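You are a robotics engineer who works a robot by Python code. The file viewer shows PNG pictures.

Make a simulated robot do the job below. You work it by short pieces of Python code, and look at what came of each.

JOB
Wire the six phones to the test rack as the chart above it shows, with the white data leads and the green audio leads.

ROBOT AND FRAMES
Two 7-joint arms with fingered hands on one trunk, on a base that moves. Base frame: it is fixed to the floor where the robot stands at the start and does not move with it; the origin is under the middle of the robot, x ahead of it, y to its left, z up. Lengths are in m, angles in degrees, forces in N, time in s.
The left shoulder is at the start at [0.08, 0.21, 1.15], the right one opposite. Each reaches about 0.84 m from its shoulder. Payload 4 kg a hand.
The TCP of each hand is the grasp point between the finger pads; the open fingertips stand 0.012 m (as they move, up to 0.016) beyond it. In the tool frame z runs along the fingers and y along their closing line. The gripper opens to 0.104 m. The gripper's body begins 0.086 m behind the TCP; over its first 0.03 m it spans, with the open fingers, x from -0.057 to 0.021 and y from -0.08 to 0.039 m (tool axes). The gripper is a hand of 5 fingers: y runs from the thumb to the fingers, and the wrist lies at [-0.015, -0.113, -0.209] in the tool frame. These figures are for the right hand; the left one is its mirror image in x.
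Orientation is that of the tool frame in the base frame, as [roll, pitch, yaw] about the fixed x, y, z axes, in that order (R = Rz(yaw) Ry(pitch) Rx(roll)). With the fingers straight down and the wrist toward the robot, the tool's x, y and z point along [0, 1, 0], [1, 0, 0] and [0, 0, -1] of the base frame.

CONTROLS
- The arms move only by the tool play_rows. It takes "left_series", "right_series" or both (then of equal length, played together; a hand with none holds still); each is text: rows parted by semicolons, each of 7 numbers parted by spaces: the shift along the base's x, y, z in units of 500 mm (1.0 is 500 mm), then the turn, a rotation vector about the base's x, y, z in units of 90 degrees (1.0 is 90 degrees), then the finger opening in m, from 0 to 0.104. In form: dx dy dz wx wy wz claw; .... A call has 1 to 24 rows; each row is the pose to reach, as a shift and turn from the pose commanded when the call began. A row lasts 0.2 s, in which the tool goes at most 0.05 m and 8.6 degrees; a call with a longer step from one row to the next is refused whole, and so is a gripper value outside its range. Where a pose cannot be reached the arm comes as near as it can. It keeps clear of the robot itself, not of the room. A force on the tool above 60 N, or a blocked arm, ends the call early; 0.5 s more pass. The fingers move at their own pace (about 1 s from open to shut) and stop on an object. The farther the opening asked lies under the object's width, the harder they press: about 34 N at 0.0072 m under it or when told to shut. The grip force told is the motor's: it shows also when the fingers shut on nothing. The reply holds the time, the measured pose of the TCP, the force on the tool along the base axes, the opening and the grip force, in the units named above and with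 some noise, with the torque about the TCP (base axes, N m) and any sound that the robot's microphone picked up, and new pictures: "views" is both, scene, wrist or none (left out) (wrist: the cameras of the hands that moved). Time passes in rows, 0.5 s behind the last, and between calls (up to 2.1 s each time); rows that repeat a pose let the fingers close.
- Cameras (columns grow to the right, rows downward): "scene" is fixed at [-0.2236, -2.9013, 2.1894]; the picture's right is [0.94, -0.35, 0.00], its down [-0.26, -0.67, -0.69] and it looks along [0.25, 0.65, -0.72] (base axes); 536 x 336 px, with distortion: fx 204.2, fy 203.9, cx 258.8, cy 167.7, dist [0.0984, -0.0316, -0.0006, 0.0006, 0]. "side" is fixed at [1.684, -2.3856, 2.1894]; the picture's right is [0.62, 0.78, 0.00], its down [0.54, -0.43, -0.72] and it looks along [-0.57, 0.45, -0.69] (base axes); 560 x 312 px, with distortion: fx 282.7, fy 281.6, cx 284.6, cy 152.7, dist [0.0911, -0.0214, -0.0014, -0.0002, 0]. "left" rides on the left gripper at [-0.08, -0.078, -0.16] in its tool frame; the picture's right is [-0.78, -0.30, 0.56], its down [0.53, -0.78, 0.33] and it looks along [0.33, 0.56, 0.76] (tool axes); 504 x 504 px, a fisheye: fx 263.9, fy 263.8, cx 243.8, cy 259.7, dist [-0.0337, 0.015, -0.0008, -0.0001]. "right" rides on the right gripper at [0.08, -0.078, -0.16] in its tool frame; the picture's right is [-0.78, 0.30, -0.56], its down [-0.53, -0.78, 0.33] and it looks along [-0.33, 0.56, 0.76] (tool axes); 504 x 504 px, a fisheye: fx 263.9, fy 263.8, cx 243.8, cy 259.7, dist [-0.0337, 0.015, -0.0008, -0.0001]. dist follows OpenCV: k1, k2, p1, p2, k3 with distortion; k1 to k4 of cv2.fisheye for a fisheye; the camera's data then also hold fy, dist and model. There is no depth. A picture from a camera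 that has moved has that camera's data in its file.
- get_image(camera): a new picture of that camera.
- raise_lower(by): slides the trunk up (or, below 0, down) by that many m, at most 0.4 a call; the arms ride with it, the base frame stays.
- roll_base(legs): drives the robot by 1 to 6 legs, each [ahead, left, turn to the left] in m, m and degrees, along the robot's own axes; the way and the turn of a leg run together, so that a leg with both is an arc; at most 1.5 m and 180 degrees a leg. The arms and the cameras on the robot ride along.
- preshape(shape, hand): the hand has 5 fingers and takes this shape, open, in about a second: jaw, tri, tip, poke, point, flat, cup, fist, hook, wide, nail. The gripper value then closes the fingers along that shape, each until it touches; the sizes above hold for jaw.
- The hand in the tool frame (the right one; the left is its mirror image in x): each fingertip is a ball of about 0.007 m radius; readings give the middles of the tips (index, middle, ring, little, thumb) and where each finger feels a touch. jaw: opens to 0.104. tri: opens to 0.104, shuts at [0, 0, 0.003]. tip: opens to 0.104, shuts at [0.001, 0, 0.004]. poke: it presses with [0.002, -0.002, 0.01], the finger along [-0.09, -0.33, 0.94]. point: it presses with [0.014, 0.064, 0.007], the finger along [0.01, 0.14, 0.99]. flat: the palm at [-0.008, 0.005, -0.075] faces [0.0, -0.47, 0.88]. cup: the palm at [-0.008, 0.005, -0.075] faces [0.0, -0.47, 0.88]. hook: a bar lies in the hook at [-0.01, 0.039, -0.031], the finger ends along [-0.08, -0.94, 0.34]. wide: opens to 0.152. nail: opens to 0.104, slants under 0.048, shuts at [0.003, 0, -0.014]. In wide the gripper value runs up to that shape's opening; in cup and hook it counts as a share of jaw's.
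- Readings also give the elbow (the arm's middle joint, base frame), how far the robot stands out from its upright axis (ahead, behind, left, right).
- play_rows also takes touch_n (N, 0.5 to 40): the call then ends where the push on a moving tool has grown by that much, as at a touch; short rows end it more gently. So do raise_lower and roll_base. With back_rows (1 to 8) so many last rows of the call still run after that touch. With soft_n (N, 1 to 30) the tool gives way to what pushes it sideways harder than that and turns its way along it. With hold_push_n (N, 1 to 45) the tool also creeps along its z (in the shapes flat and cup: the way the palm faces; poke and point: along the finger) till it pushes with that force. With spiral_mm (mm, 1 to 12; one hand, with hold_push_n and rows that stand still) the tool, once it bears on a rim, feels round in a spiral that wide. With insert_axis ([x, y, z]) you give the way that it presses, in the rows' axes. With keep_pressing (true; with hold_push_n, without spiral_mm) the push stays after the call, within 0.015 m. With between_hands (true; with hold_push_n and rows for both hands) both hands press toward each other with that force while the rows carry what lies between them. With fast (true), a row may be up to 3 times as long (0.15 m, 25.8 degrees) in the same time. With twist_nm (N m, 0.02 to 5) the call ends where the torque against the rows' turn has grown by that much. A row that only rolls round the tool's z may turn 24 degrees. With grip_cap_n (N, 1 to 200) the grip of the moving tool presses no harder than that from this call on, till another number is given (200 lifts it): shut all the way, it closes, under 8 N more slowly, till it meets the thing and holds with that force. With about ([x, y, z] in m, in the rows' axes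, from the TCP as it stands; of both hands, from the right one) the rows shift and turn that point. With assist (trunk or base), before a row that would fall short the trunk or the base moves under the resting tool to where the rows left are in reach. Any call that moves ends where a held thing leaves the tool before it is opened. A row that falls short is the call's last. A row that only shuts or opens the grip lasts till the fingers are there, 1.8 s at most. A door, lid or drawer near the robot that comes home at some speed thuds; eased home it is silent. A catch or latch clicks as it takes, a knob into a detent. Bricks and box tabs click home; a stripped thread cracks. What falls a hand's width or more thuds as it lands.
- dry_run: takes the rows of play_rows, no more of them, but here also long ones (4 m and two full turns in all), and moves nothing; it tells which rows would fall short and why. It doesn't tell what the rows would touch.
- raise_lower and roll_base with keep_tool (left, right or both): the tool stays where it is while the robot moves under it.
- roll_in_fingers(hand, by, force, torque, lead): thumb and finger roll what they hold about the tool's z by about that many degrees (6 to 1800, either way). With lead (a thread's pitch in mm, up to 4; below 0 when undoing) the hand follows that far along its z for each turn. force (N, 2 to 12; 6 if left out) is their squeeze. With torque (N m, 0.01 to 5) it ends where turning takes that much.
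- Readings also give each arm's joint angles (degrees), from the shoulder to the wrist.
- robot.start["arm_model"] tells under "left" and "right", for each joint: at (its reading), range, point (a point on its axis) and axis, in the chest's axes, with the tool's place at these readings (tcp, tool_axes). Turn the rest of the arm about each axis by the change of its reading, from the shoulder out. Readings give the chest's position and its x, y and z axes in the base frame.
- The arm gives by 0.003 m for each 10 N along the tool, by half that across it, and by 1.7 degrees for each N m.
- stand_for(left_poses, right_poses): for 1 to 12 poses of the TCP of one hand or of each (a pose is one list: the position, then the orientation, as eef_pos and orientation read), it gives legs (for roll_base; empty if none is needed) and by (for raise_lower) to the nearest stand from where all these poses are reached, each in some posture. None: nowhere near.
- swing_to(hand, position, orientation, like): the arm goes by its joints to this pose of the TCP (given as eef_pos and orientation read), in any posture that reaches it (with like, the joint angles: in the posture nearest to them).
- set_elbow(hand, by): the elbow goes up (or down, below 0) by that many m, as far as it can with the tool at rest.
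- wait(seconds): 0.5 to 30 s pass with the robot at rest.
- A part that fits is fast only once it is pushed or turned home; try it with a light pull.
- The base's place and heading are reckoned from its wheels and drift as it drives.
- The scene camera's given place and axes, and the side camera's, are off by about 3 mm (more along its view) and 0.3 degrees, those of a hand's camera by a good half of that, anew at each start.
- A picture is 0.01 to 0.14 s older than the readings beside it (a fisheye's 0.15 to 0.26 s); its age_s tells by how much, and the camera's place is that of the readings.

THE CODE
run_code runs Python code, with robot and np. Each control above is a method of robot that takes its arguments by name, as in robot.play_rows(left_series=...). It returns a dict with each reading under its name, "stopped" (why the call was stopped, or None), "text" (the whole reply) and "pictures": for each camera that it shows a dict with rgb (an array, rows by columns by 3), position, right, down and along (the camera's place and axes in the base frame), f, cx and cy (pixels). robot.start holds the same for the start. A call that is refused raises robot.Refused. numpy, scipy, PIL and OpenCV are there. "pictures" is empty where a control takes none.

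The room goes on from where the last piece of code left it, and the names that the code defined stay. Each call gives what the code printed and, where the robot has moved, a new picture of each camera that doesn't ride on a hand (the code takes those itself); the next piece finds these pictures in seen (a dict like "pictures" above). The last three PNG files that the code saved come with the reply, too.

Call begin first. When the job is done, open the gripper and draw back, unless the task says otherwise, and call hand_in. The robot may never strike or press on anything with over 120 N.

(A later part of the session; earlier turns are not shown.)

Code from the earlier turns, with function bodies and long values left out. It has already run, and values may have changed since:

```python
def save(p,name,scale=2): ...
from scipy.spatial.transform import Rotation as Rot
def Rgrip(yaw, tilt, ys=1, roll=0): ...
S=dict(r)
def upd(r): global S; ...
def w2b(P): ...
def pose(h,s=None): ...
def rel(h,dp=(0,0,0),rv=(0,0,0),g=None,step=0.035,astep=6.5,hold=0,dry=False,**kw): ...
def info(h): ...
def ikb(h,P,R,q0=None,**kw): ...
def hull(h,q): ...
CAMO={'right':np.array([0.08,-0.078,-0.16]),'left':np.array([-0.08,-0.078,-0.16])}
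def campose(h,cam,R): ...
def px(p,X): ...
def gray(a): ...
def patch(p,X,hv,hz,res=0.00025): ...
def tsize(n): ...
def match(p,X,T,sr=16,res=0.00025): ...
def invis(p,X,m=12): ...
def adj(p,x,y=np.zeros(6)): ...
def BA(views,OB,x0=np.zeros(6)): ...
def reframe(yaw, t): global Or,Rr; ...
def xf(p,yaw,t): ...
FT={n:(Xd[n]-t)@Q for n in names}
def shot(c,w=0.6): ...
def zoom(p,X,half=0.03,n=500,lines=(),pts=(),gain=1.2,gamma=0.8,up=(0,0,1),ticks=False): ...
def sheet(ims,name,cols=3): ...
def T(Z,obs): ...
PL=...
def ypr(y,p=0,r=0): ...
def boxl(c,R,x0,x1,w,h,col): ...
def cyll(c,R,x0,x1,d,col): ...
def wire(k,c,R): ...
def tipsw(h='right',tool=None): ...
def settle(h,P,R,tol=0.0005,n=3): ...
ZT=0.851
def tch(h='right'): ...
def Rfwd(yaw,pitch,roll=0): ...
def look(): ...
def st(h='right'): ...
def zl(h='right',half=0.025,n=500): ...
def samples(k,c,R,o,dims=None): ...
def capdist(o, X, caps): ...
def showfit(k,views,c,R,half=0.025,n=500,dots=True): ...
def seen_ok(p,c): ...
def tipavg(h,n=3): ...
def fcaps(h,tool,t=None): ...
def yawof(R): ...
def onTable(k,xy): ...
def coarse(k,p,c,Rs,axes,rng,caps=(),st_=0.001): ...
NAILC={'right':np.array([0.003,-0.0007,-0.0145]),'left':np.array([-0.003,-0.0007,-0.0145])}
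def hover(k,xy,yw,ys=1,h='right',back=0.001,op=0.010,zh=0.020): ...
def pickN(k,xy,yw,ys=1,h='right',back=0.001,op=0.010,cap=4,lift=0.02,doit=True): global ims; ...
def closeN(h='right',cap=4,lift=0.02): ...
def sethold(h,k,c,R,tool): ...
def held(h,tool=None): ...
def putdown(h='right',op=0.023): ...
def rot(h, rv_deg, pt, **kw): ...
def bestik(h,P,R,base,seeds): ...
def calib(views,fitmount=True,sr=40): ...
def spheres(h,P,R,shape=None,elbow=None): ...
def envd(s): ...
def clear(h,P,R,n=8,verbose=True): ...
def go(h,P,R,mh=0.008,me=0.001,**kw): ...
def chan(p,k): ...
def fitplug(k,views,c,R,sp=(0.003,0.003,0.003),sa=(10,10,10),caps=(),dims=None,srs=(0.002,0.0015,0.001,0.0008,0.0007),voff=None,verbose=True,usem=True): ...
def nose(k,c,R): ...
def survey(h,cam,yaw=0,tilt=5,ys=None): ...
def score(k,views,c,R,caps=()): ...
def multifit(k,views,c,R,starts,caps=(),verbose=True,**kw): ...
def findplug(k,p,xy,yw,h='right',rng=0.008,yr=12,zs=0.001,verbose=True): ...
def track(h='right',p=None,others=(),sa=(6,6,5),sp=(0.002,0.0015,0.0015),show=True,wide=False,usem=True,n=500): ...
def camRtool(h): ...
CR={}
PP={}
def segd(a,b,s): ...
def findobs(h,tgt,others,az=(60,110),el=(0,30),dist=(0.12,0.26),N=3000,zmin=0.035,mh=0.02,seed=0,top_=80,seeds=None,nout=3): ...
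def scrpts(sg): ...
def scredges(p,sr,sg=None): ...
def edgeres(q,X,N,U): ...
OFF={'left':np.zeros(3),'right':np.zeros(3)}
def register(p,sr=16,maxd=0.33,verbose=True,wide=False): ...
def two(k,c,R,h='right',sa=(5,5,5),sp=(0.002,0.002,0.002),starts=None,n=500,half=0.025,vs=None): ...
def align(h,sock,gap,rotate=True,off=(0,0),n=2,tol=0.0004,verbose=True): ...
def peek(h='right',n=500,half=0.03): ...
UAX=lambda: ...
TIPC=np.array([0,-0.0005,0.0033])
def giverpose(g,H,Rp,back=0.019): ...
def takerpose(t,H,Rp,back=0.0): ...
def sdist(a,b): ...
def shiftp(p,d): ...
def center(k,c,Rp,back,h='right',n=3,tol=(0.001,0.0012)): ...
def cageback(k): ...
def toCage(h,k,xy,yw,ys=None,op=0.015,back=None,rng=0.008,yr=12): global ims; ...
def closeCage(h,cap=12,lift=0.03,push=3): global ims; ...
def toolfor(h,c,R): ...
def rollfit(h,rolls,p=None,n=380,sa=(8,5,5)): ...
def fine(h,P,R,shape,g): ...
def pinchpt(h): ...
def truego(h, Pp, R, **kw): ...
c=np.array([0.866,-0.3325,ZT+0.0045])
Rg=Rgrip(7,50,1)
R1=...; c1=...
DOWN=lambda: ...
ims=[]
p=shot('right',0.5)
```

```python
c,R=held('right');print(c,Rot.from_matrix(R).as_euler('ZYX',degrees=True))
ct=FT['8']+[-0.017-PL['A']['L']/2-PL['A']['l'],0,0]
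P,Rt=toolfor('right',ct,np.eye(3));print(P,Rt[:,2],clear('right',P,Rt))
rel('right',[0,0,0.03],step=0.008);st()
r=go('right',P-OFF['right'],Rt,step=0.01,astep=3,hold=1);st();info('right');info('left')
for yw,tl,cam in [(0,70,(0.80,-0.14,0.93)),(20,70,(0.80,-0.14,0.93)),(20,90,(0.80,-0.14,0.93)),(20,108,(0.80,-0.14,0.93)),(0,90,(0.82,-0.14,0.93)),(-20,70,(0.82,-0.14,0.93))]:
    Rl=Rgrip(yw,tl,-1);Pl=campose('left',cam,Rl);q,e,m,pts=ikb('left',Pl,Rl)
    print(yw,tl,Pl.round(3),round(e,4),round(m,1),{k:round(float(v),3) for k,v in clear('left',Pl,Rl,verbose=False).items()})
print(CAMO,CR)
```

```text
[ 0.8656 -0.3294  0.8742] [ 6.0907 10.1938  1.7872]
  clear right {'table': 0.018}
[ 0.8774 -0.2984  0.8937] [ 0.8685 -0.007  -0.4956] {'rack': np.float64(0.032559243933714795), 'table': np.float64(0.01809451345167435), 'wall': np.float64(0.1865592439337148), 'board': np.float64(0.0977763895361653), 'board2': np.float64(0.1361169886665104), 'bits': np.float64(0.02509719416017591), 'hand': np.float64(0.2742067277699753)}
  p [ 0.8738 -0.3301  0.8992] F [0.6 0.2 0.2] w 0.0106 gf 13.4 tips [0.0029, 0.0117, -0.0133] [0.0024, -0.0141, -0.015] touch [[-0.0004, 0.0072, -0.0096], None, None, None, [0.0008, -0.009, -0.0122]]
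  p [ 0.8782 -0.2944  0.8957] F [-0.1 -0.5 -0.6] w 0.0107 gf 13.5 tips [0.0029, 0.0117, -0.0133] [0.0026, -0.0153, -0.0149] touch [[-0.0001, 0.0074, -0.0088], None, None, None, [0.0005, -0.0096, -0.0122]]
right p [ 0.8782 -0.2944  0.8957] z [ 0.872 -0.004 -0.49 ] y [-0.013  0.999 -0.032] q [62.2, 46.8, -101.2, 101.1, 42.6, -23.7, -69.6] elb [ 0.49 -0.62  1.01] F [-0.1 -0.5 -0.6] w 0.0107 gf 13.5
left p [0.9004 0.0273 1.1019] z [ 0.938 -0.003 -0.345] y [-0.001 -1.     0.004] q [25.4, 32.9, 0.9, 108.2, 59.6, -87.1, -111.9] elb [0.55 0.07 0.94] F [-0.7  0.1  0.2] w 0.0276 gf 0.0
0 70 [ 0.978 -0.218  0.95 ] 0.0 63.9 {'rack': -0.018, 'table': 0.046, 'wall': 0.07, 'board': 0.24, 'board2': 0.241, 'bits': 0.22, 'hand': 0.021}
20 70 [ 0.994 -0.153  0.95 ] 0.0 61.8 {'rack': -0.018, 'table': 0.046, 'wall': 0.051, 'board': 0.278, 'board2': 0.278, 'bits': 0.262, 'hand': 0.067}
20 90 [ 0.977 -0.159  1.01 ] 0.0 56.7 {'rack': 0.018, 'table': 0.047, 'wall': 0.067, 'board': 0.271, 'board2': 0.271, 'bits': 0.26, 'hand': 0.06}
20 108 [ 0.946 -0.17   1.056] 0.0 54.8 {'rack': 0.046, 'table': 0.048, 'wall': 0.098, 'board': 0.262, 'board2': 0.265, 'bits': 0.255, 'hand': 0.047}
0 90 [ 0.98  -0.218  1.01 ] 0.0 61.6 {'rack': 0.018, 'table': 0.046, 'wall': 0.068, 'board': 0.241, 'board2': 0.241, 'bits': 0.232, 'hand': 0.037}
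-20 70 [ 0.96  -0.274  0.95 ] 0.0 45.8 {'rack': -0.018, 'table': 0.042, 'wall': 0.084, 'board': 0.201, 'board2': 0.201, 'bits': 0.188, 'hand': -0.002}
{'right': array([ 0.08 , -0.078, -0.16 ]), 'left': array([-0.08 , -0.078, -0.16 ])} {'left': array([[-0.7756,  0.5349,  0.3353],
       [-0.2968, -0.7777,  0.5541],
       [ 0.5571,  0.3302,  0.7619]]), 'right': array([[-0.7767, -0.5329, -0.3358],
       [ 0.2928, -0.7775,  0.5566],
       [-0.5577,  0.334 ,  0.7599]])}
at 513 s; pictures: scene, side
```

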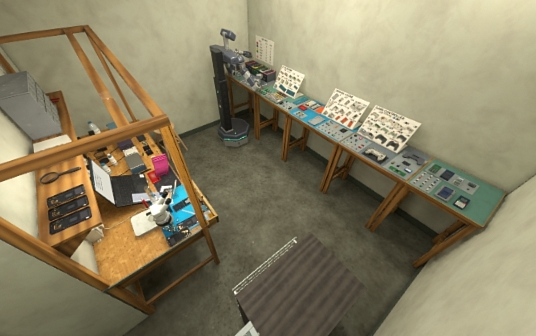

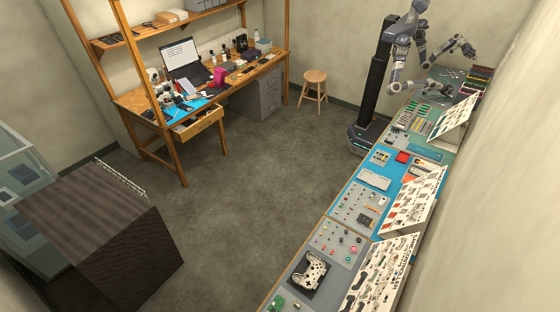

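```python
def campix(h,cam,R,X):
    Rc=R@CR[h];p0=dict(PP[h],position=np.array(cam,float),right=Rc[:,0],down=Rc[:,1],along=Rc[:,2]);return px(p0,np.array(X,float))
tg=FT['8']+[-0.015,0,0]
so=spheres('right',*pose('right'),elbow=w2b(S['right_elbow']))
res=[]
for yw in (-30,-15,0,15):
  for tl in (80,90,100,110):
    for cu in (0.80,0.83,0.86):
      for cv in (-0.17,-0.15,-0.13,-0.11):
        for cz in (0.90,0.92,0.94):
            cam=(cu,cv,cz);Rl=Rgrip(yw,tl,-1);Pl=campose('left',cam,Rl);s=spheres('left',Pl,Rl);ev=envd(s)
            dh=(np.linalg.norm(s[:,None,:3]-so[None,:,:3],axis=2)-s[:,None,3]-so[None,:,3]).min()
            uv=campix('left',cam,Rl,tg);r_=np.hypot(uv[0]-244,uv[1]-260)
            if min(ev.values())>0.012 and dh>0.018 and r_<235 and 10<uv[0]<494 and 10<uv[1]<494: res.append((np.linalg.norm(np.array(cam)-tg),yw,tl,cam,round(dh,3),uv.round(),round(min(ev.values()),3)))
res.sort(key=lambda a:a[0])
for r_ in res[:25]: print(r_)
```

```text
(np.float64(0.13303624201815714), -15, 100, (0.86, -0.17, 0.92), np.float64(0.025), array([298.,  73.]), np.float64(0.02))
(np.float64(0.13303624201815714), -15, 110, (0.86, -0.17, 0.92), np.float64(0.021), array([308.,  53.]), np.float64(0.03))
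(np.float64(0.13303624201815714), 0, 100, (0.86, -0.17, 0.92), np.float64(0.04), array([243.,  27.]), np.float64(0.019))
(np.float64(0.1378065371827972), -30, 90, (0.86, -0.17, 0.94), np.float64(0.028), array([359., 127.]), np.float64(0.028))
(np.float64(0.1378065371827972), -30, 100, (0.86, -0.17, 0.94), np.float64(0.028), array([377., 100.]), np.float64(0.03))
(np.float64(0.1378065371827972), -15, 90, (0.86, -0.17, 0.94), np.float64(0.042), array([317.,  71.]), np.float64(0.028))
(np.float64(0.1378065371827972), -15, 100, (0.86, -0.17, 0.94), np.float64(0.041), array([326.,  48.]), np.float64(0.03))
(np.float64(0.14341074468223672), 0, 100, (0.83, -0.17, 0.92), np.float64(0.022), array([284.,  65.]), np.float64(0.023))
(np.float64(0.14784668305482432), -15, 90, (0.83, -0.17, 0.94), np.float64(0.025), array([345., 118.]), np.float64(0.028))
(np.float64(0.14784668305482432), -15, 100, (0.83, -0.17, 0.94), np.float64(0.024), array([362.,  92.]), np.float64(0.044))
(np.float64(0.14784668305482432), 0, 90, (0.83, -0.17, 0.94), np.float64(0.04), array([303.,  63.]), np.float64(0.028))
(np.float64(0.14784668305482432), 0, 100, (0.83, -0.17, 0.94), np.float64(0.036), array([311.,  42.]), np.float64(0.042))
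(np.float64(0.15224352965068882), -15, 100, (0.86, -0.15, 0.92), np.float64(0.03), array([287.,  71.]), np.float64(0.02))
(np.float64(0.15224352965068882), -15, 110, (0.86, -0.15, 0.92), np.float64(0.027), array([296.,  52.]), np.float64(0.03))
(np.float64(0.1564291926735549), -30, 90, (0.86, -0.15, 0.94), np.float64(0.028), array([345., 125.]), np.float64(0.028))
(np.float64(0.1564291926735549), -30, 100, (0.86, -0.15, 0.94), np.float64(0.029), array([363.,  99.]), np.float64(0.03))
(np.float64(0.1564291926735549), -30, 110, (0.86, -0.15, 0.94), np.float64(0.03), array([377.,  71.]), np.float64(0.03))
(np.float64(0.1564291926735549), -15, 90, (0.86, -0.15, 0.94), np.float64(0.045), array([303.,  70.]), np.float64(0.028))
(np.float64(0.1564291926735549), -15, 100, (0.86, -0.15, 0.94), np.float64(0.045), array([312.,  49.]), np.float64(0.03))
(np.float64(0.15885415226022162), 15, 100, (0.8, -0.17, 0.92), np.float64(0.022), array([262.,  52.]), np.float64(0.027))
(np.float64(0.16138801789631155), 0, 100, (0.83, -0.15, 0.92), np.float64(0.031), array([269.,  58.]), np.float64(0.023))
(np.float64(0.16138801789631155), 0, 110, (0.83, -0.15, 0.92), np.float64(0.026), array([276.,  41.]), np.float64(0.038))
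(np.float64(0.1628700147059417), -15, 110, (0.8, -0.17, 0.94), np.float64(0.021), array([408., 101.]), np.float64(0.073))
(np.float64(0.1628700147059417), 0, 90, (0.8, -0.17, 0.94), np.float64(0.023), array([325., 103.]), np.float64(0.029))
(np.float64(0.1628700147059417), 0, 100, (0.8, -0.17, 0.94), np.float64(0.022), array([339.,  79.]), np.float64(0.048))
at 513 s; pictures: none, as the robot has not moved
```

```python
Rl=Rgrip(-15,98,-1);cam=np.array([0.85,-0.16,0.925]);Pl=campose('left',cam,Rl)
go('left',Pl+[0,0.03,0.05],Rl);go('left',Pl,Rl,hold=1);info('left')
ims=[];c,R=two('A',None,None,starts=[((0,0,0),(0,0,0)),((0,0,0),(0,8,0)),((0,0,0),(0,-8,0))]);vs=two.vs
ims+= [zoom(q,nose('A',c,R),0.04,500,gain=1.6) for q in vs]
sheet(ims,'a.png',2);save(vs[1],'l.png');print([q['ok'] for q in vs],OFF)
```

```text
left p [ 0.9714 -0.2733  1.0281] z [ 0.956 -0.26   0.139] y [-0.263 -0.965  0.002] q [-7.5, 25.6, -11.7, 78.0, 86.5, -32.2, -170.6] elb [ 0.53 -0.    0.92] F [0.1 0.5 0.5] w 0.0276 gf 0.2
fit A c [ 0.8697 -0.2962  0.8986] ypr [ 3.3 -3.4 -4.2] score 28.6 inl 55 / 82
   nose [ 0.8919 -0.2949  0.9   ] in tool [ 1.2  2.3 -8.9]
[False, True] {'left': array([ 0.0003,  0.    , -0.001 ]), 'right': array([ 0.0003, -0.0026,  0.0011])}
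at 517 s; pictures: scene, side, a.png, l.png
```

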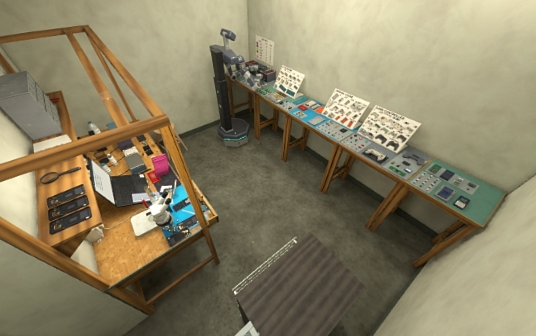

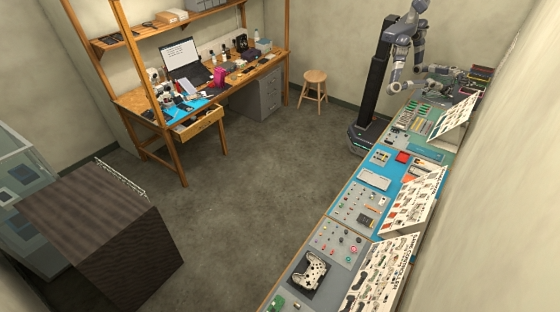

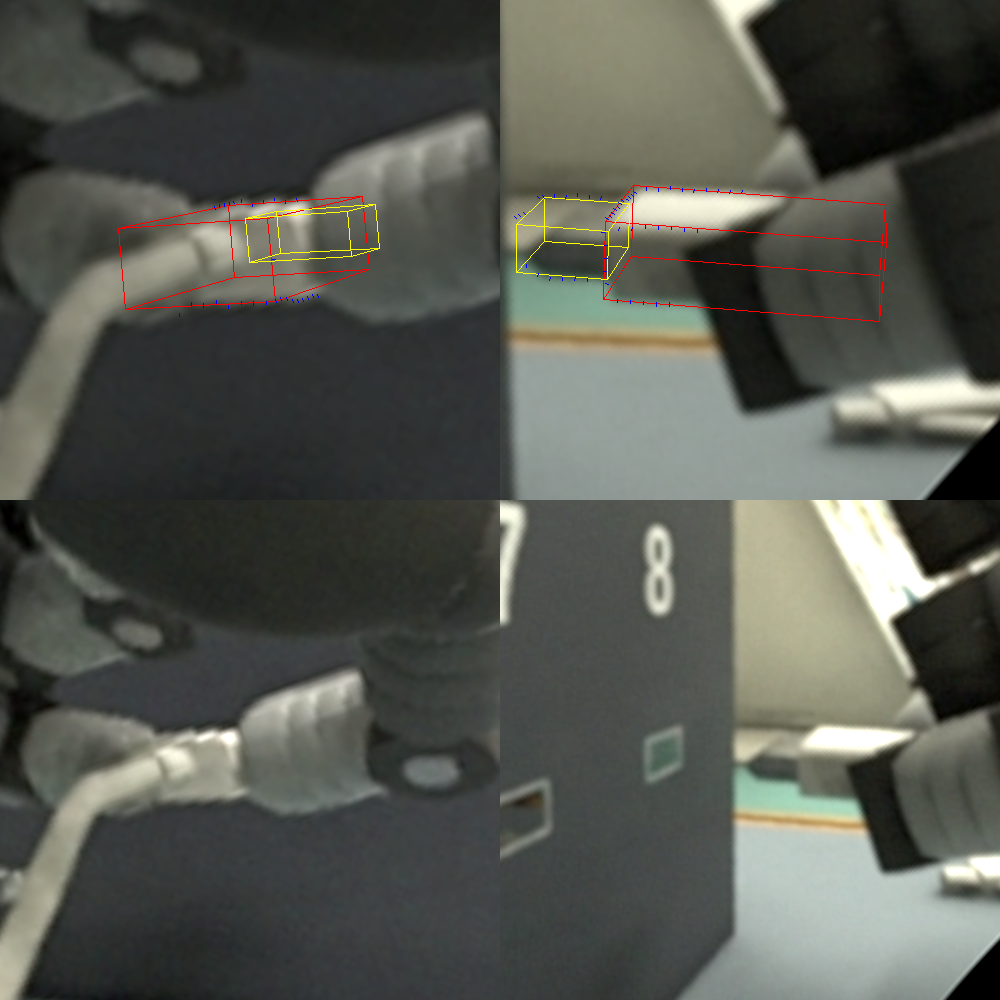

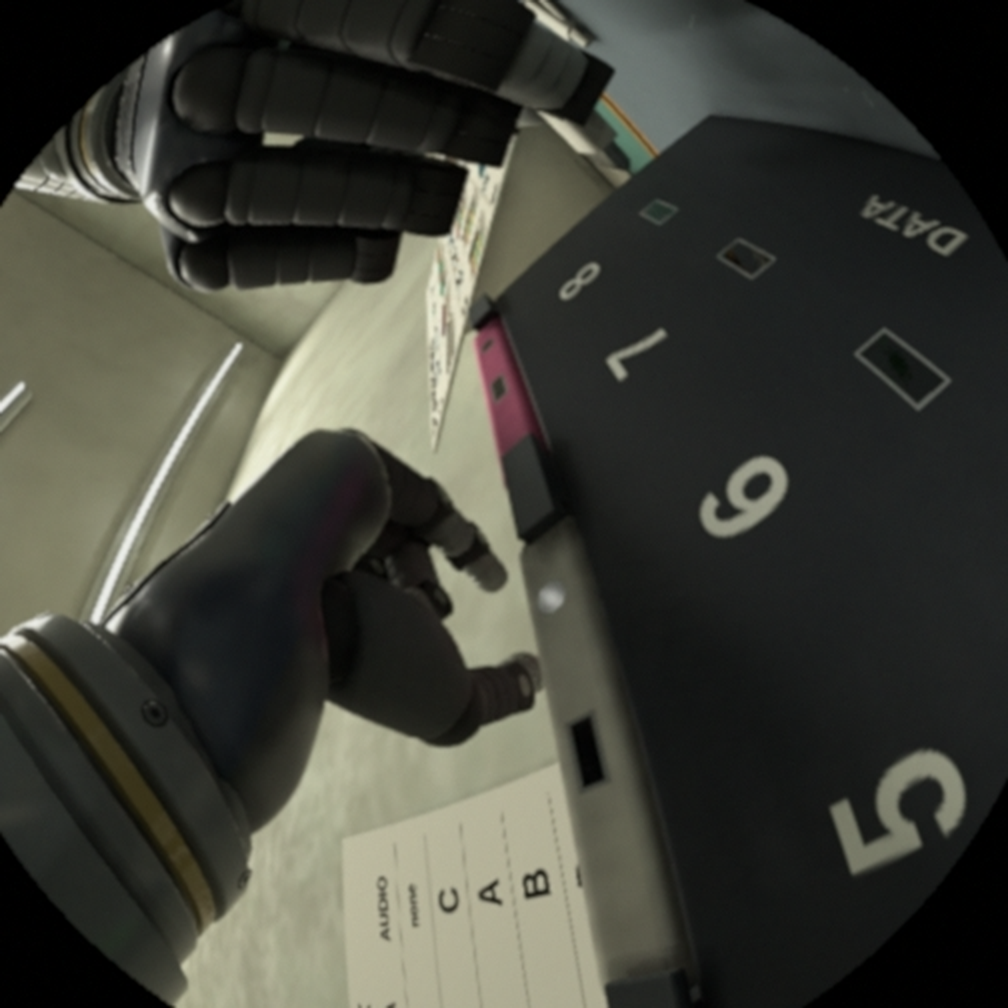

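```python
align('right','8',0.004,n=1);st()
ims=[];c,R=two('A',None,None);vs=two.vs
def sockl(n,k=None,u=0.908):
    k=k or ('A' if n.isdigit() else ('C' if n[-1]=='C' and len(n)>1 else 'J'));d=PL[k];c=FT[n].copy()
    return boxl(c,np.eye(3),0,0,d['w'],d['h'],(0,255,255))
ims+= [zoom(q,nose('A',c,R),0.02,500,gain=1.8,lines=sockl('8') if i==0 else ()) for i,q in enumerate(vs)]
sheet(ims,'a.png',2)
```

```text
align err mm [11.9 -2.  -2.3] rot [ 4.1  3.5 -3.1] NOREG
  align err mm [ 0.6 -0.2  1. ] rot [ 0.1  0.  -0. ] NOREG
  p [ 0.8886 -0.2967  0.8917] F [ 0.2  0.1 -0. ] w 0.0107 gf 13.6 tips [0.0029, 0.0117, -0.0133] [0.0026, -0.0153, -0.0149] touch [[-0.0007, 0.0076, -0.0096], None, None, None, [0.0009, -0.0091, -0.012]]
fit A c [ 0.8808 -0.2981  0.8961] ypr [5.4 0.4 2. ] score 25.7 inl 46 / 59
   nose [ 0.903 -0.296  0.896] in tool [ 1.6  0.9 -8.7]
at 520 s; pictures: scene, side, a.png
```

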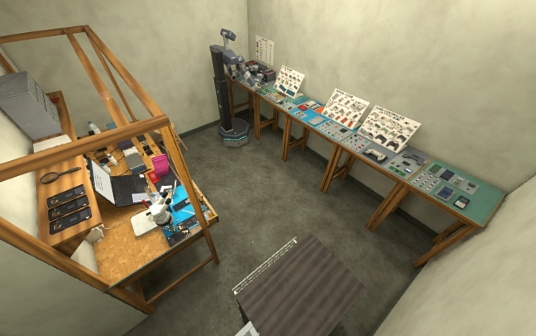

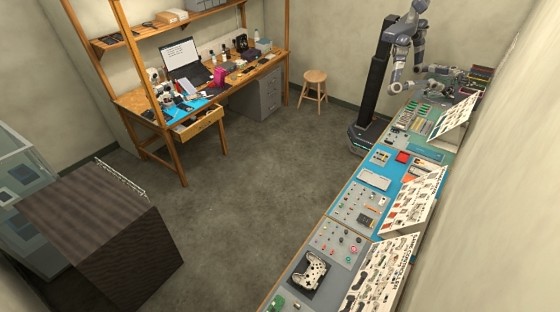

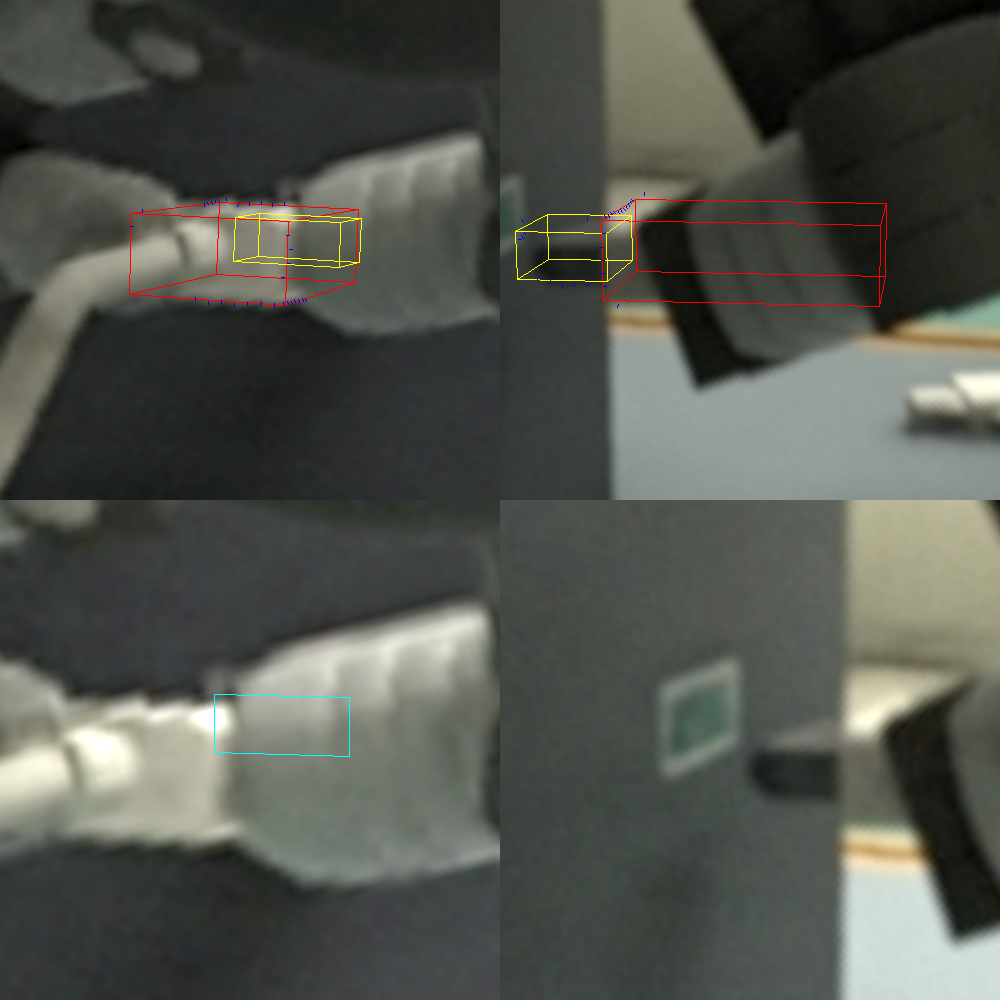

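```python
def side(X,half=0.02,n=500,h='right',gain=1.8,lines=()):
    oh='left' if h=='right' else 'right';q=register(shot(oh,0.5),verbose=False);side.q=q;im=zoom(q,X,half,n,gain=gain,lines=lines);ims.append(im);return im
ims=[]
rel('right',[0.002,0,0.0022],hold=1);st();side(FT['8']+[-0.008,0,0])
r=rel('right',[0.005,0,0],step=0.001,touch_n=1.5);st();side(FT['8']+[-0.008,0,0])
sheet(ims,'a.png',2)
```

```text
p [ 0.8911 -0.2938  0.8939] F [-0.2  0.1  0. ] w 0.0107 gf 13.0 tips [0.0029, 0.0117, -0.0133] [0.0026, -0.0153, -0.0149] touch [[0.0001, 0.0075, -0.0092], None, None, None, [0.001, -0.0095, -0.0122]]
  p [ 0.8938 -0.2943  0.8937] F [-1.7 -0.2 -0.3] w 0.0107 gf 13.3 tips [0.0029, 0.0117, -0.0133] [0.0026, -0.0153, -0.0149] touch [[-0.0007, 0.0069, -0.0092], None, None, None, [0.0013, -0.0087, -0.0123]]
at 524 s; pictures: scene, side, a.png
```

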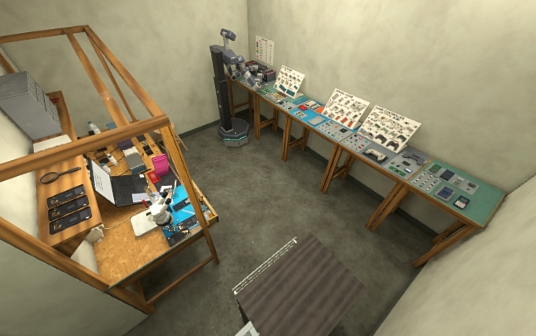

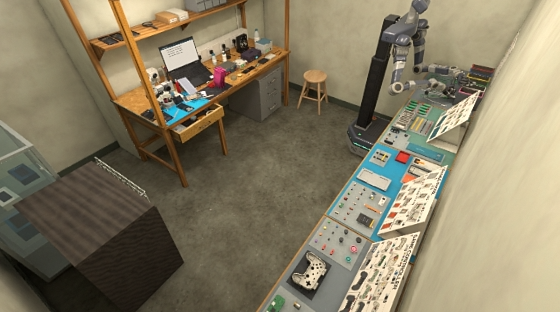

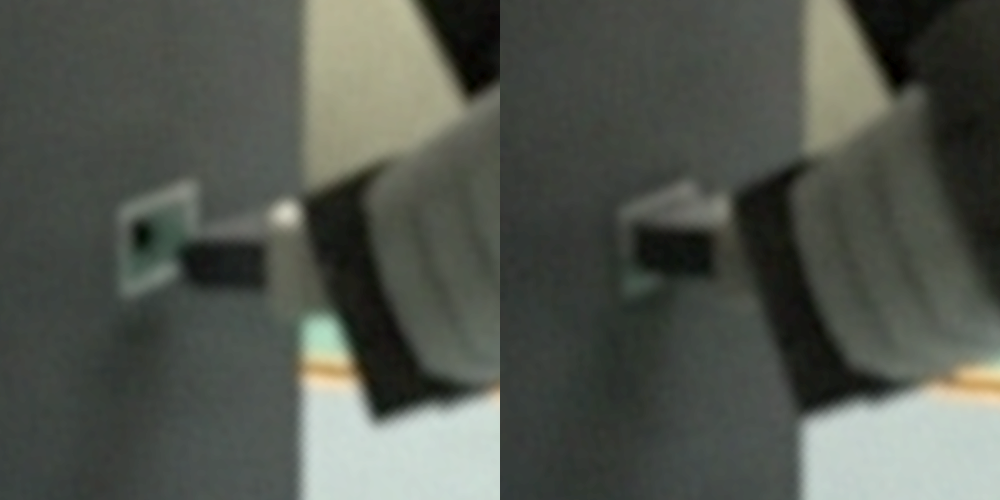

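```python
ims=[]
r=rel('right',[0,0.002,0],step=0.0003,hold=2,hold_push_n=2,insert_axis=UAX());st();side(FT['8']+[-0.008,0,0]);print(r['text'])
sheet(ims,'a.png',2)
```

```text
p [ 0.8963 -0.2945  0.8938] F [-1.2 -1.8 -0. ] w 0.0095 gf 15.2 tips [0.0063, 0.0111, -0.0134] [0.0016, -0.0135, -0.015] touch [[0.005, 0.0062, -0.0104], None, None, None, [0.0017, -0.009, -0.0105]]
clock: 525.9
left_eef_pos: [1.0149, 0.0016, 1.0276]
left_orientation: [0.0, -82.0, -178.5]
left_contact_force: [0.1, 0.5, 0.3]
left_mean force: [0.23, -0.09, -0.14]
left_torque: [0.02, 0.01, 0.01]
left_grip_width: 0.0276
left_grasp_force: 0.1
left_shape: tip
left_fingertips: [[-0.0014, 0.0203, 0.0038], [0.0079, -0.0041, -0.0469], [0.0253, -0.0072, -0.0552], [0.0376, -0.0084, -0.0612], [0.0001, -0.0215, 0.0027]]
left_joint angles: [-7.5, 25.7, -11.7, 77.9, 86.5, -32.3, -170.5]
left_elbow: [0.514, 0.1308, 0.9251]
right_eef_pos: [0.9481, -0.0397, 0.8938]
right_orientation: [176.3, 56.8, -168.8]
right_contact_force: [0.1, -2.6, -0.2]
right_mean force: [-0.6, -2.03, -0.04]
right_torque: [0.01, 0.01, -0.02]
right_grip_width: 0.0095
right_grasp_force: 15.2
right_shape: nail
right_fingertips: [[0.0063, 0.0111, -0.0134], [-0.0079, -0.0019, -0.058], [-0.0245, -0.0042, -0.0653], [-0.0371, -0.005, -0.0712], [0.0016, -0.0135, -0.015]]
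right_touch: [[0.005, 0.0062, -0.0104], -, -, -, [0.0017, -0.009, -0.0105]]
right_joint angles: [57.8, 46.4, -96.2, 97.5, 45.0, -25.0, -66.0]
right_elbow: [0.6634, -0.4567, 0.9982]
right joints allow a turn about the tool's z of: [50.0, -220.0]
trunk travel left (down, up): [-0.58, 0.26]
robot x, y, heading: [0.3795, -0.1144, 15.8]
stands out: [0.662, 0.27, 0.281, 0.484]
chest position: [0.3836, -0.1124, 1.2057]
chest axes: [[0.9636, 0.2673, -0.0023], [-0.2673, 0.9636, 0.0009], [0.0025, -0.0003, 1.0]]
at 526 s; pictures: scene, side, a.png
```

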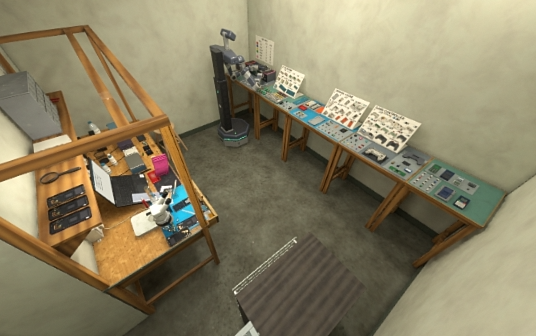

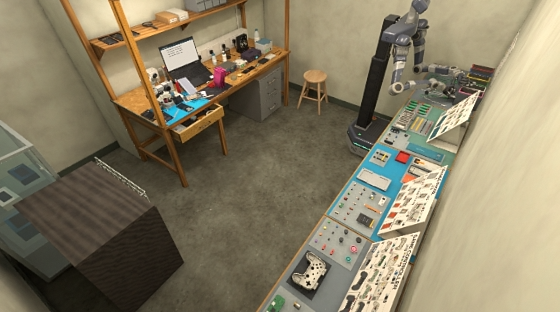

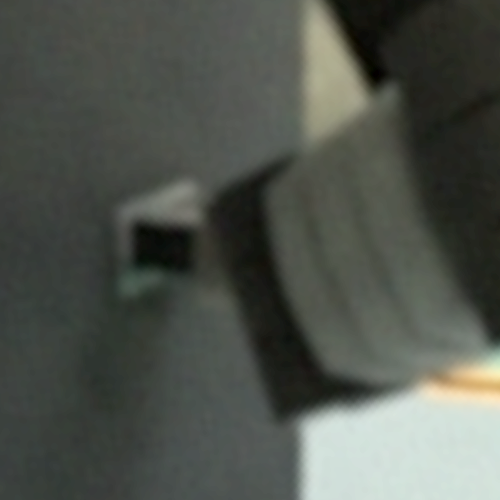

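```python
ims=[]
r=rel('right',[0,-0.0012,0],step=0.0006,hold=2);st();side(FT['8']+[-0.008,0,0]);p=shot('right');ims.append(zoom(p,tipsw().mean(0),0.02,500,gain=1.8));st()
sheet(ims,'a.png',2)
```

```text
p [ 0.8961 -0.2937  0.8952] F [-1.1  1.5 -0.3] w 0.0105 gf 13.9 tips [0.0033, 0.0119, -0.0146] [0.0036, -0.0139, -0.015] touch [[-0.0005, 0.0066, -0.01], None, None, None, [0.0017, -0.0092, -0.0133]]
  p [ 0.8961 -0.2937  0.8952] F [-0.5  1.7 -0.8] w 0.0105 gf 13.3 tips [0.0033, 0.0119, -0.0146] [0.0036, -0.0139, -0.015] touch [[-0.0002, 0.007, -0.0097], None, None, None, [0.0026, -0.0088, -0.0126]]
at 528 s; pictures: scene, side, a.png
```

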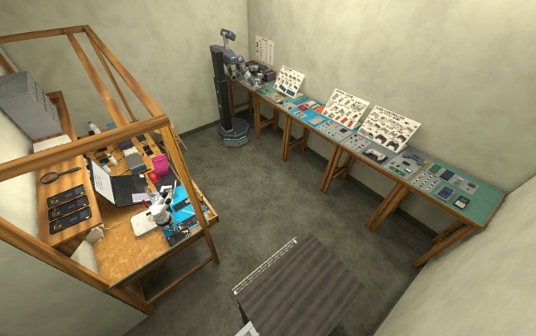

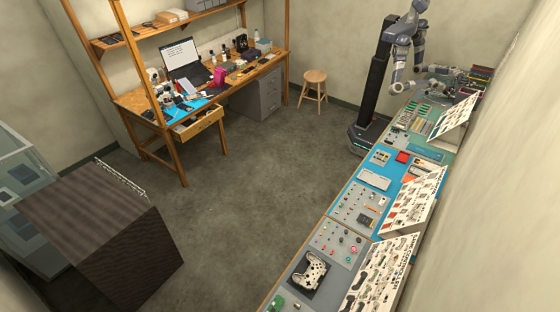

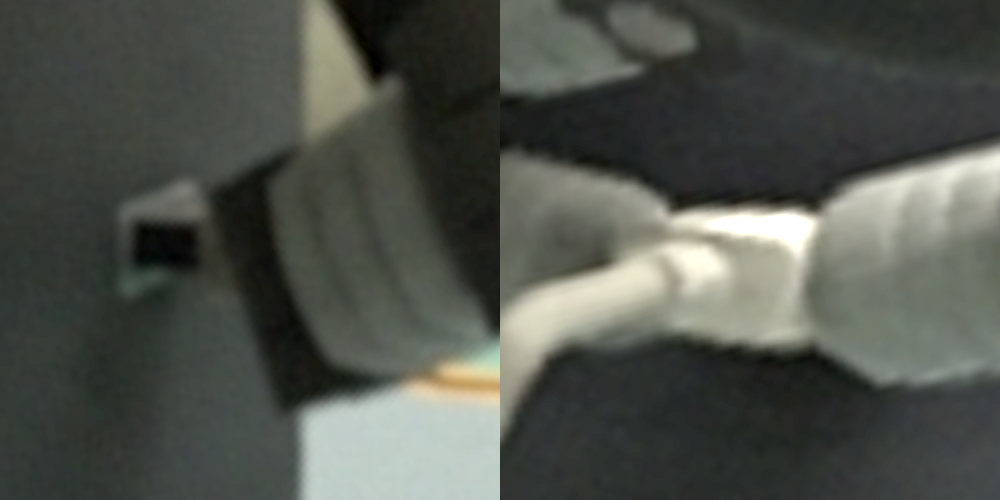

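```python
ims=[]
r=rel('right',[0,0.0005,0],hold=2);st()
r=rel('right',hold=8,hold_push_n=4,insert_axis=UAX());st();side(FT['8']+[-0.008,0,0]);p=shot('right');ims.append(zoom(p,tipsw().mean(0),0.02,500,gain=1.8));st()
sheet(ims,'a.png',2)
```

```text
p [ 0.8961 -0.2937  0.8952] F [-0.6  1.3 -0.8] w 0.0105 gf 13.7 tips [0.0033, 0.0119, -0.0146] [0.0036, -0.0139, -0.015] touch [[0.0007, 0.0071, -0.0093], None, None, None, [0.0023, -0.0089, -0.013]]
  p [ 0.896  -0.2941  0.8952] F [-3.   0.6 -0.8] w 0.0101 gf 30.0 tips [0.0035, 0.0124, -0.0144] [0.0036, -0.0139, -0.015] touch [[-0.0001, 0.0067, -0.0105], None, None, None, [0.0006, -0.0089, -0.0106]]
  p [ 0.896  -0.2941  0.8952] F [-4.6  0.  -0.7] w 0.0101 gf 29.6 tips [0.0035, 0.0124, -0.0144] [0.0036, -0.0139, -0.015] touch [[0.0006, 0.0065, -0.0099], None, None, None, [-0.0001, -0.0089, -0.0099]]
at 532 s; pictures: scene, side, a.png
```

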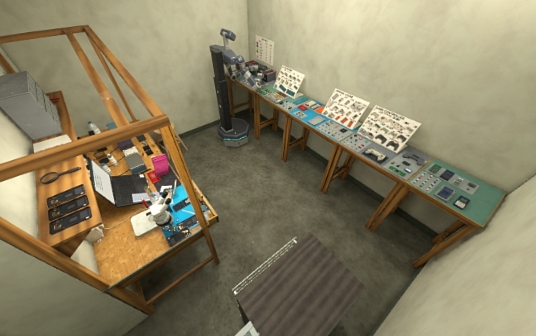

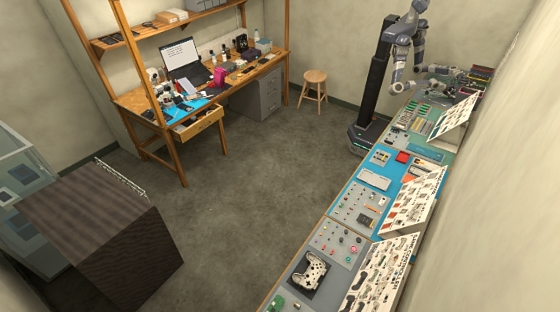

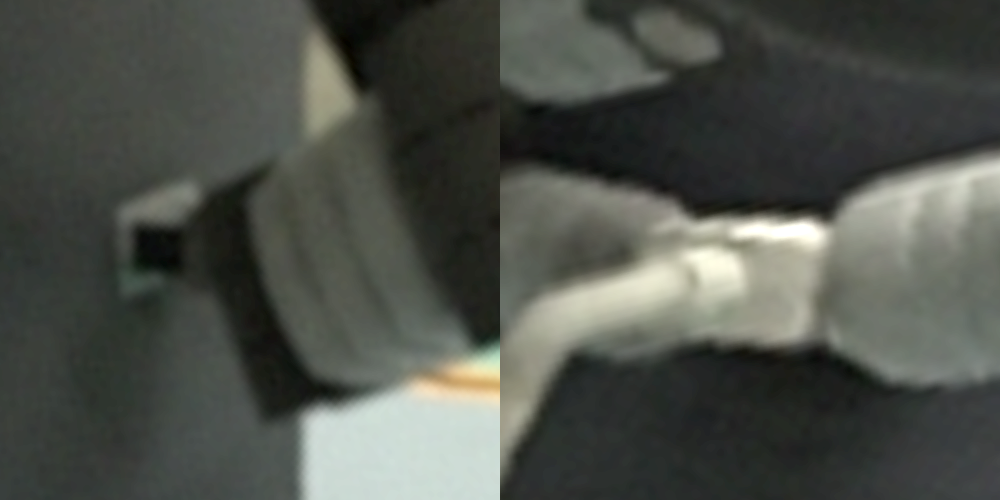

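```python
ims=[]
r=rel('right',hold=8,hold_push_n=8,insert_axis=UAX());st();side(FT['8']+[-0.008,0,0]);p=shot('right');ims.append(zoom(p,tipsw().mean(0),0.02,500,gain=1.8));st()
sheet(ims,'a.png',2)
```

```text
p [ 0.8988 -0.2922  0.8945] F [-6.6 -1.1 -0.9] w 0.0101 gf 29.8 tips [0.0035, 0.0124, -0.0144] [0.0036, -0.0139, -0.015] touch [[0.001, 0.0063, -0.0098], None, None, None, [-0.0006, -0.0093, -0.0097]]
  p [ 0.8987 -0.2923  0.8945] F [-6.6 -0.7 -1.3] w 0.0101 gf 30.2 tips [0.0035, 0.0124, -0.0144] [0.0036, -0.0139, -0.015] touch [[0.0006, 0.0072, -0.0103], None, None, None, [-0.0001, -0.0094, -0.0101]]
at 536 s; pictures: scene, side, a.png
```

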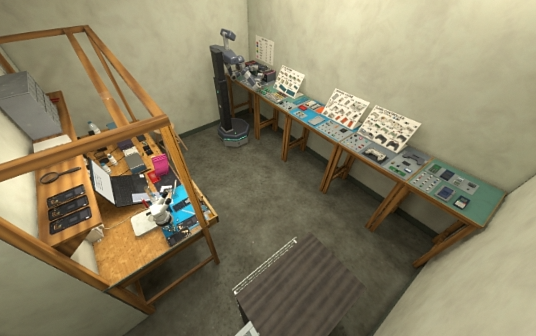

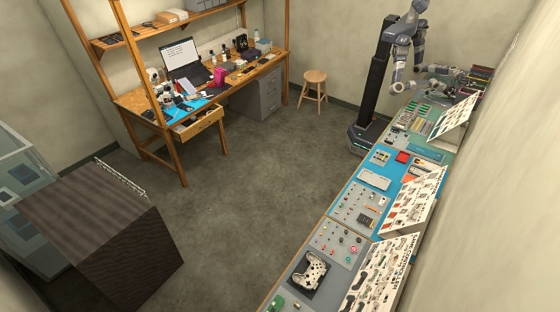

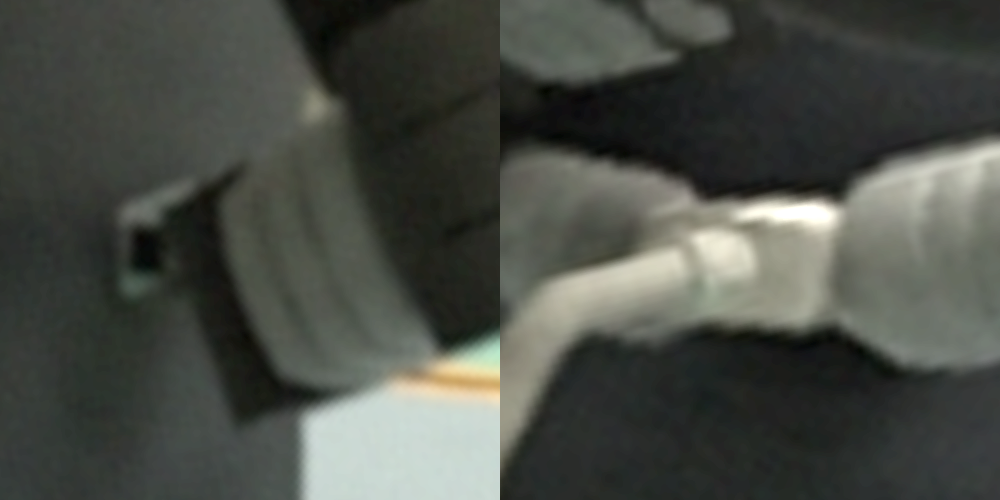

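```python
ims=[]
r=rel('right',hold=10,hold_push_n=12,insert_axis=UAX());st();side(FT['8']+[-0.008,0,0]);p=shot('right');ims.append(zoom(p,tipsw().mean(0),0.02,500,gain=1.8));st();print([l for l in r['text'].split('\n') if 'sound' in l])
sheet(ims,'a.png',2)
```

```text
p [ 0.8999 -0.2929  0.8931] F [-11.   -1.4  -0.8] w 0.0104 gf 30.8 tips [0.0035, 0.0124, -0.0144] [0.0036, -0.0139, -0.015] touch [[0.001, 0.0073, -0.01], None, None, None, [0.0004, -0.0097, -0.0104]]
  p [ 0.9    -0.293   0.8931] F [-13.   -2.   -0.1] w 0.0104 gf 30.4 tips [0.0035, 0.0124, -0.0144] [0.0036, -0.0139, -0.015] touch [[0.0012, 0.0065, -0.0104], None, None, None, [0.0006, -0.0087, -0.0097]]
[]
at 539 s; pictures: scene, side, a.png
```

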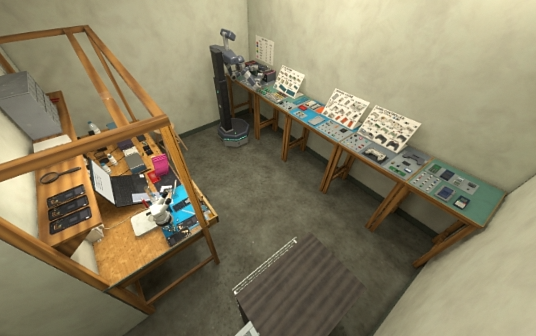

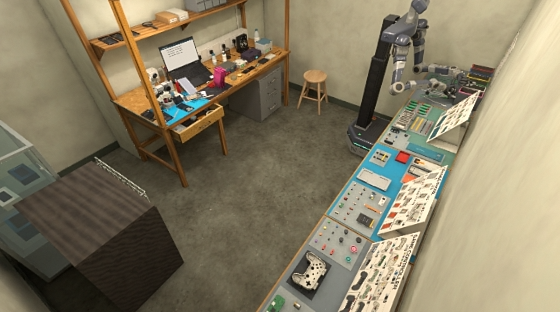

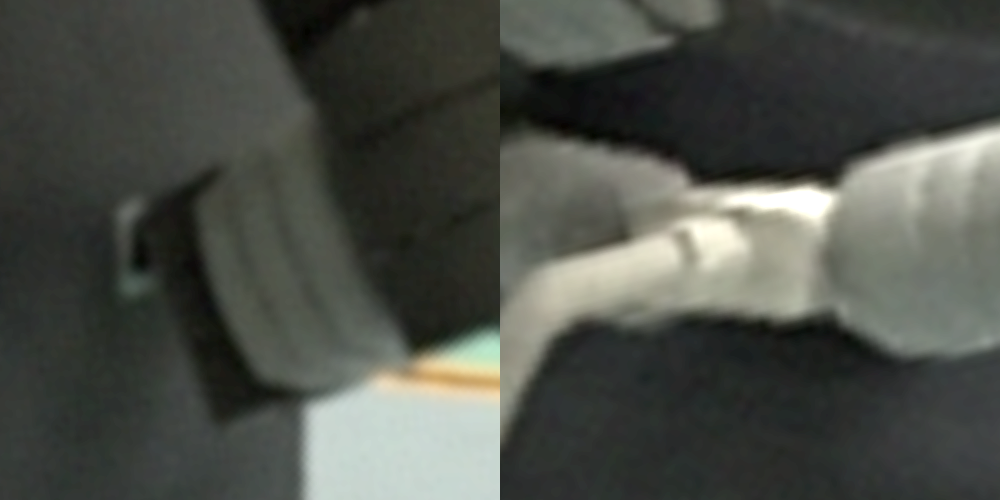

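```python
ims=[]
r=rel('right',hold=10,hold_push_n=17,insert_axis=UAX());st();side(FT['8']+[-0.008,0,0]);p=shot('right');ims.append(zoom(p,tipsw().mean(0),0.02,500,gain=1.8));st()
r=rel('right',hold=10,hold_push_n=1,insert_axis=UAX());st();side(FT['8']+[-0.008,0,0]);p=shot('right');ims.append(zoom(p,tipsw().mean(0),0.02,500,gain=1.8));st()
sheet(ims,'a.png',2)
```

```text
> heard: snap
  p [ 0.9045 -0.2942  0.8944] F [-14.5  -2.7  -0.3] w 0.0109 gf 30.1 tips [0.0035, 0.0124, -0.0144] [0.0037, -0.0137, -0.0152] touch [[-0.0002, 0.0069, -0.0101], None, None, None, [0.0016, -0.0088, -0.0099]]
  p [ 0.9046 -0.2943  0.8946] F [-16.8  -4.2  -0.9] w 0.0109 gf 29.7 tips [0.0035, 0.0124, -0.0144] [0.0037, -0.0137, -0.0152] touch [[0.0001, 0.0073, -0.0094], None, None, None, [0.0011, -0.0092, -0.0101]]
  p [ 0.9035 -0.2931  0.8935] F [-2.7 -0.  -0.9] w 0.0099 gf 14.0 tips [0.003, 0.0116, -0.0144] [0.0032, -0.0143, -0.0151] touch [[0.0008, 0.0073, -0.0098], None, None, None, [0.0018, -0.009, -0.013]]
  p [ 0.9035 -0.2931  0.8935] F [-1.5  0.3 -1.7] w 0.0099 gf 13.1 tips [0.003, 0.0116, -0.0144] [0.0032, -0.0143, -0.0151] touch [[0.001, 0.0066, -0.0096], None, None, None, [0.0017, -0.0092, -0.0133]]
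at 546 s; pictures: scene, side, a.png
```

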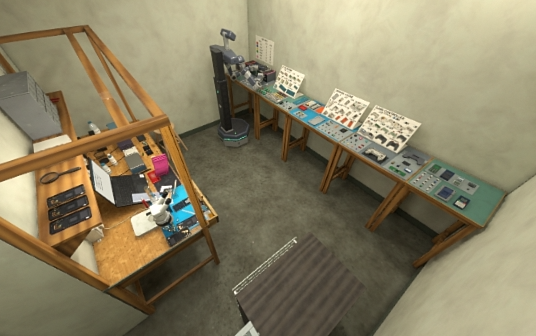

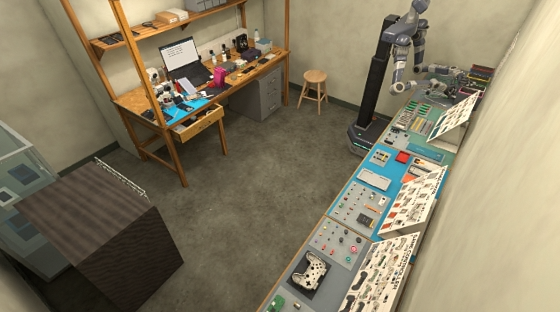

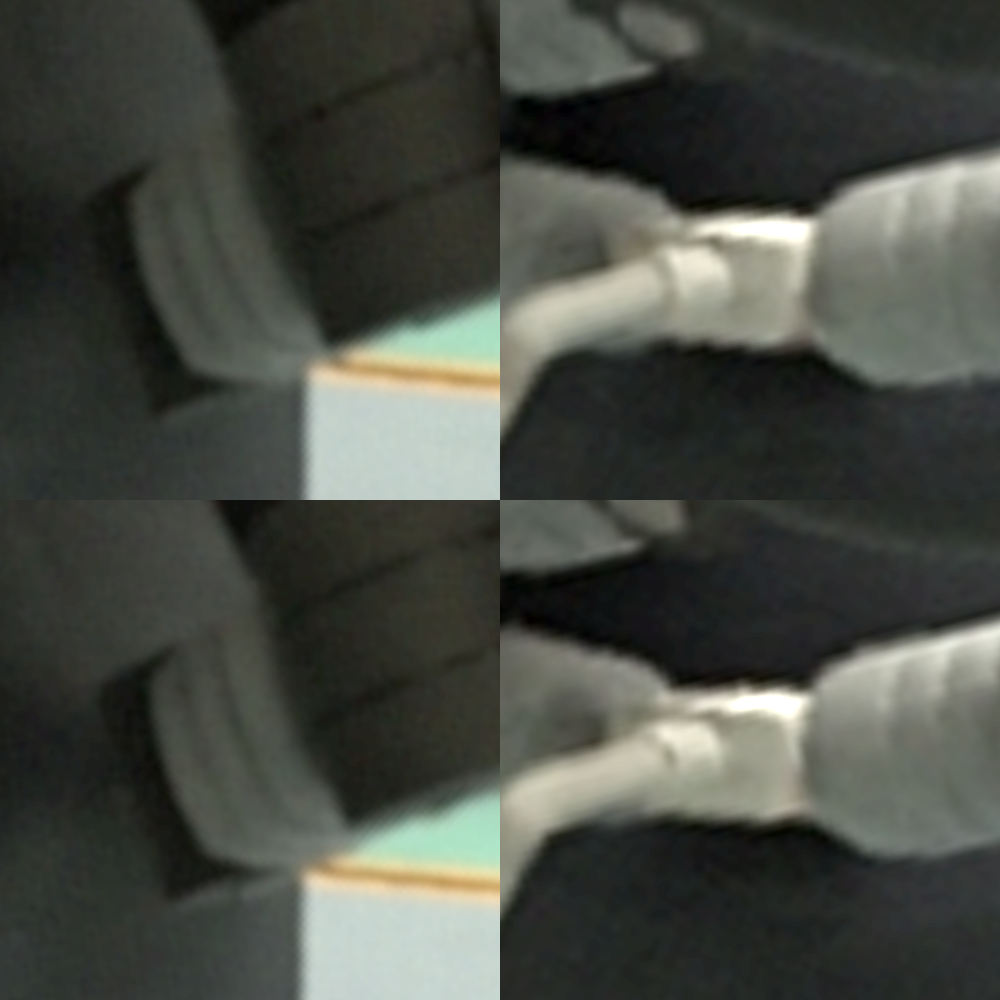

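```python
ims=[]
r=rel('right',[-0.004,0,0],step=0.0005,touch_n=3.5);r=upd(robot.wait(seconds=0.6));st()
r=rel('right',hold=6,hold_push_n=1,insert_axis=UAX());st()
rel('right',g=0.026,hold=2);st()
rel('right',[-0.012,0,0.03],step=0.008);st()
side(FT['8']+[-0.012,0,0],half=0.03);p=shot('right');ims.append(zoom(p,FT['8']+[-0.012,0,0],0.03,500,gain=1.8))
sheet(ims,'a.png',2)
```

```text
STOPPED: stopped in row 8 (right hand): the force on the tool changed by as much as was asked; the commanded pose now lies on the row's line, as far along as the tool got
  p [ 0.9019 -0.2947  0.8937] F [ 0.6 -0.5 -0.3] w 0.0097 gf 13.6 tips [0.0041, 0.0119, -0.0128] [0.0032, -0.014, -0.0146] touch [[0.0013, 0.0068, -0.0097], None, None, None, [0.0017, -0.0086, -0.0103]]
  p [ 0.9035 -0.2932  0.8941] F [-1.3 -0.8  0.3] w 0.0103 gf 25.6 tips [0.0039, 0.0123, -0.014] [0.0038, -0.0136, -0.0154] touch [[0.0007, 0.0068, -0.0095], None, None, None, [0.002, -0.0084, -0.0104]]
  p [ 0.904  -0.2929  0.8938] F [-0.9 -0.2 -0.3] w 0.0261 gf 0.0 tips [0.0024, 0.0207, -0.014] [0.003, -0.0211, -0.0155] touch None
  p [ 0.8902 -0.2936  0.9238] F [-0.3 -0.  -0.1] w 0.0261 gf 0.0 tips [0.0024, 0.0207, -0.014] [0.003, -0.0211, -0.0155] touch None
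at 555 s; pictures: scene, side, a.png
```

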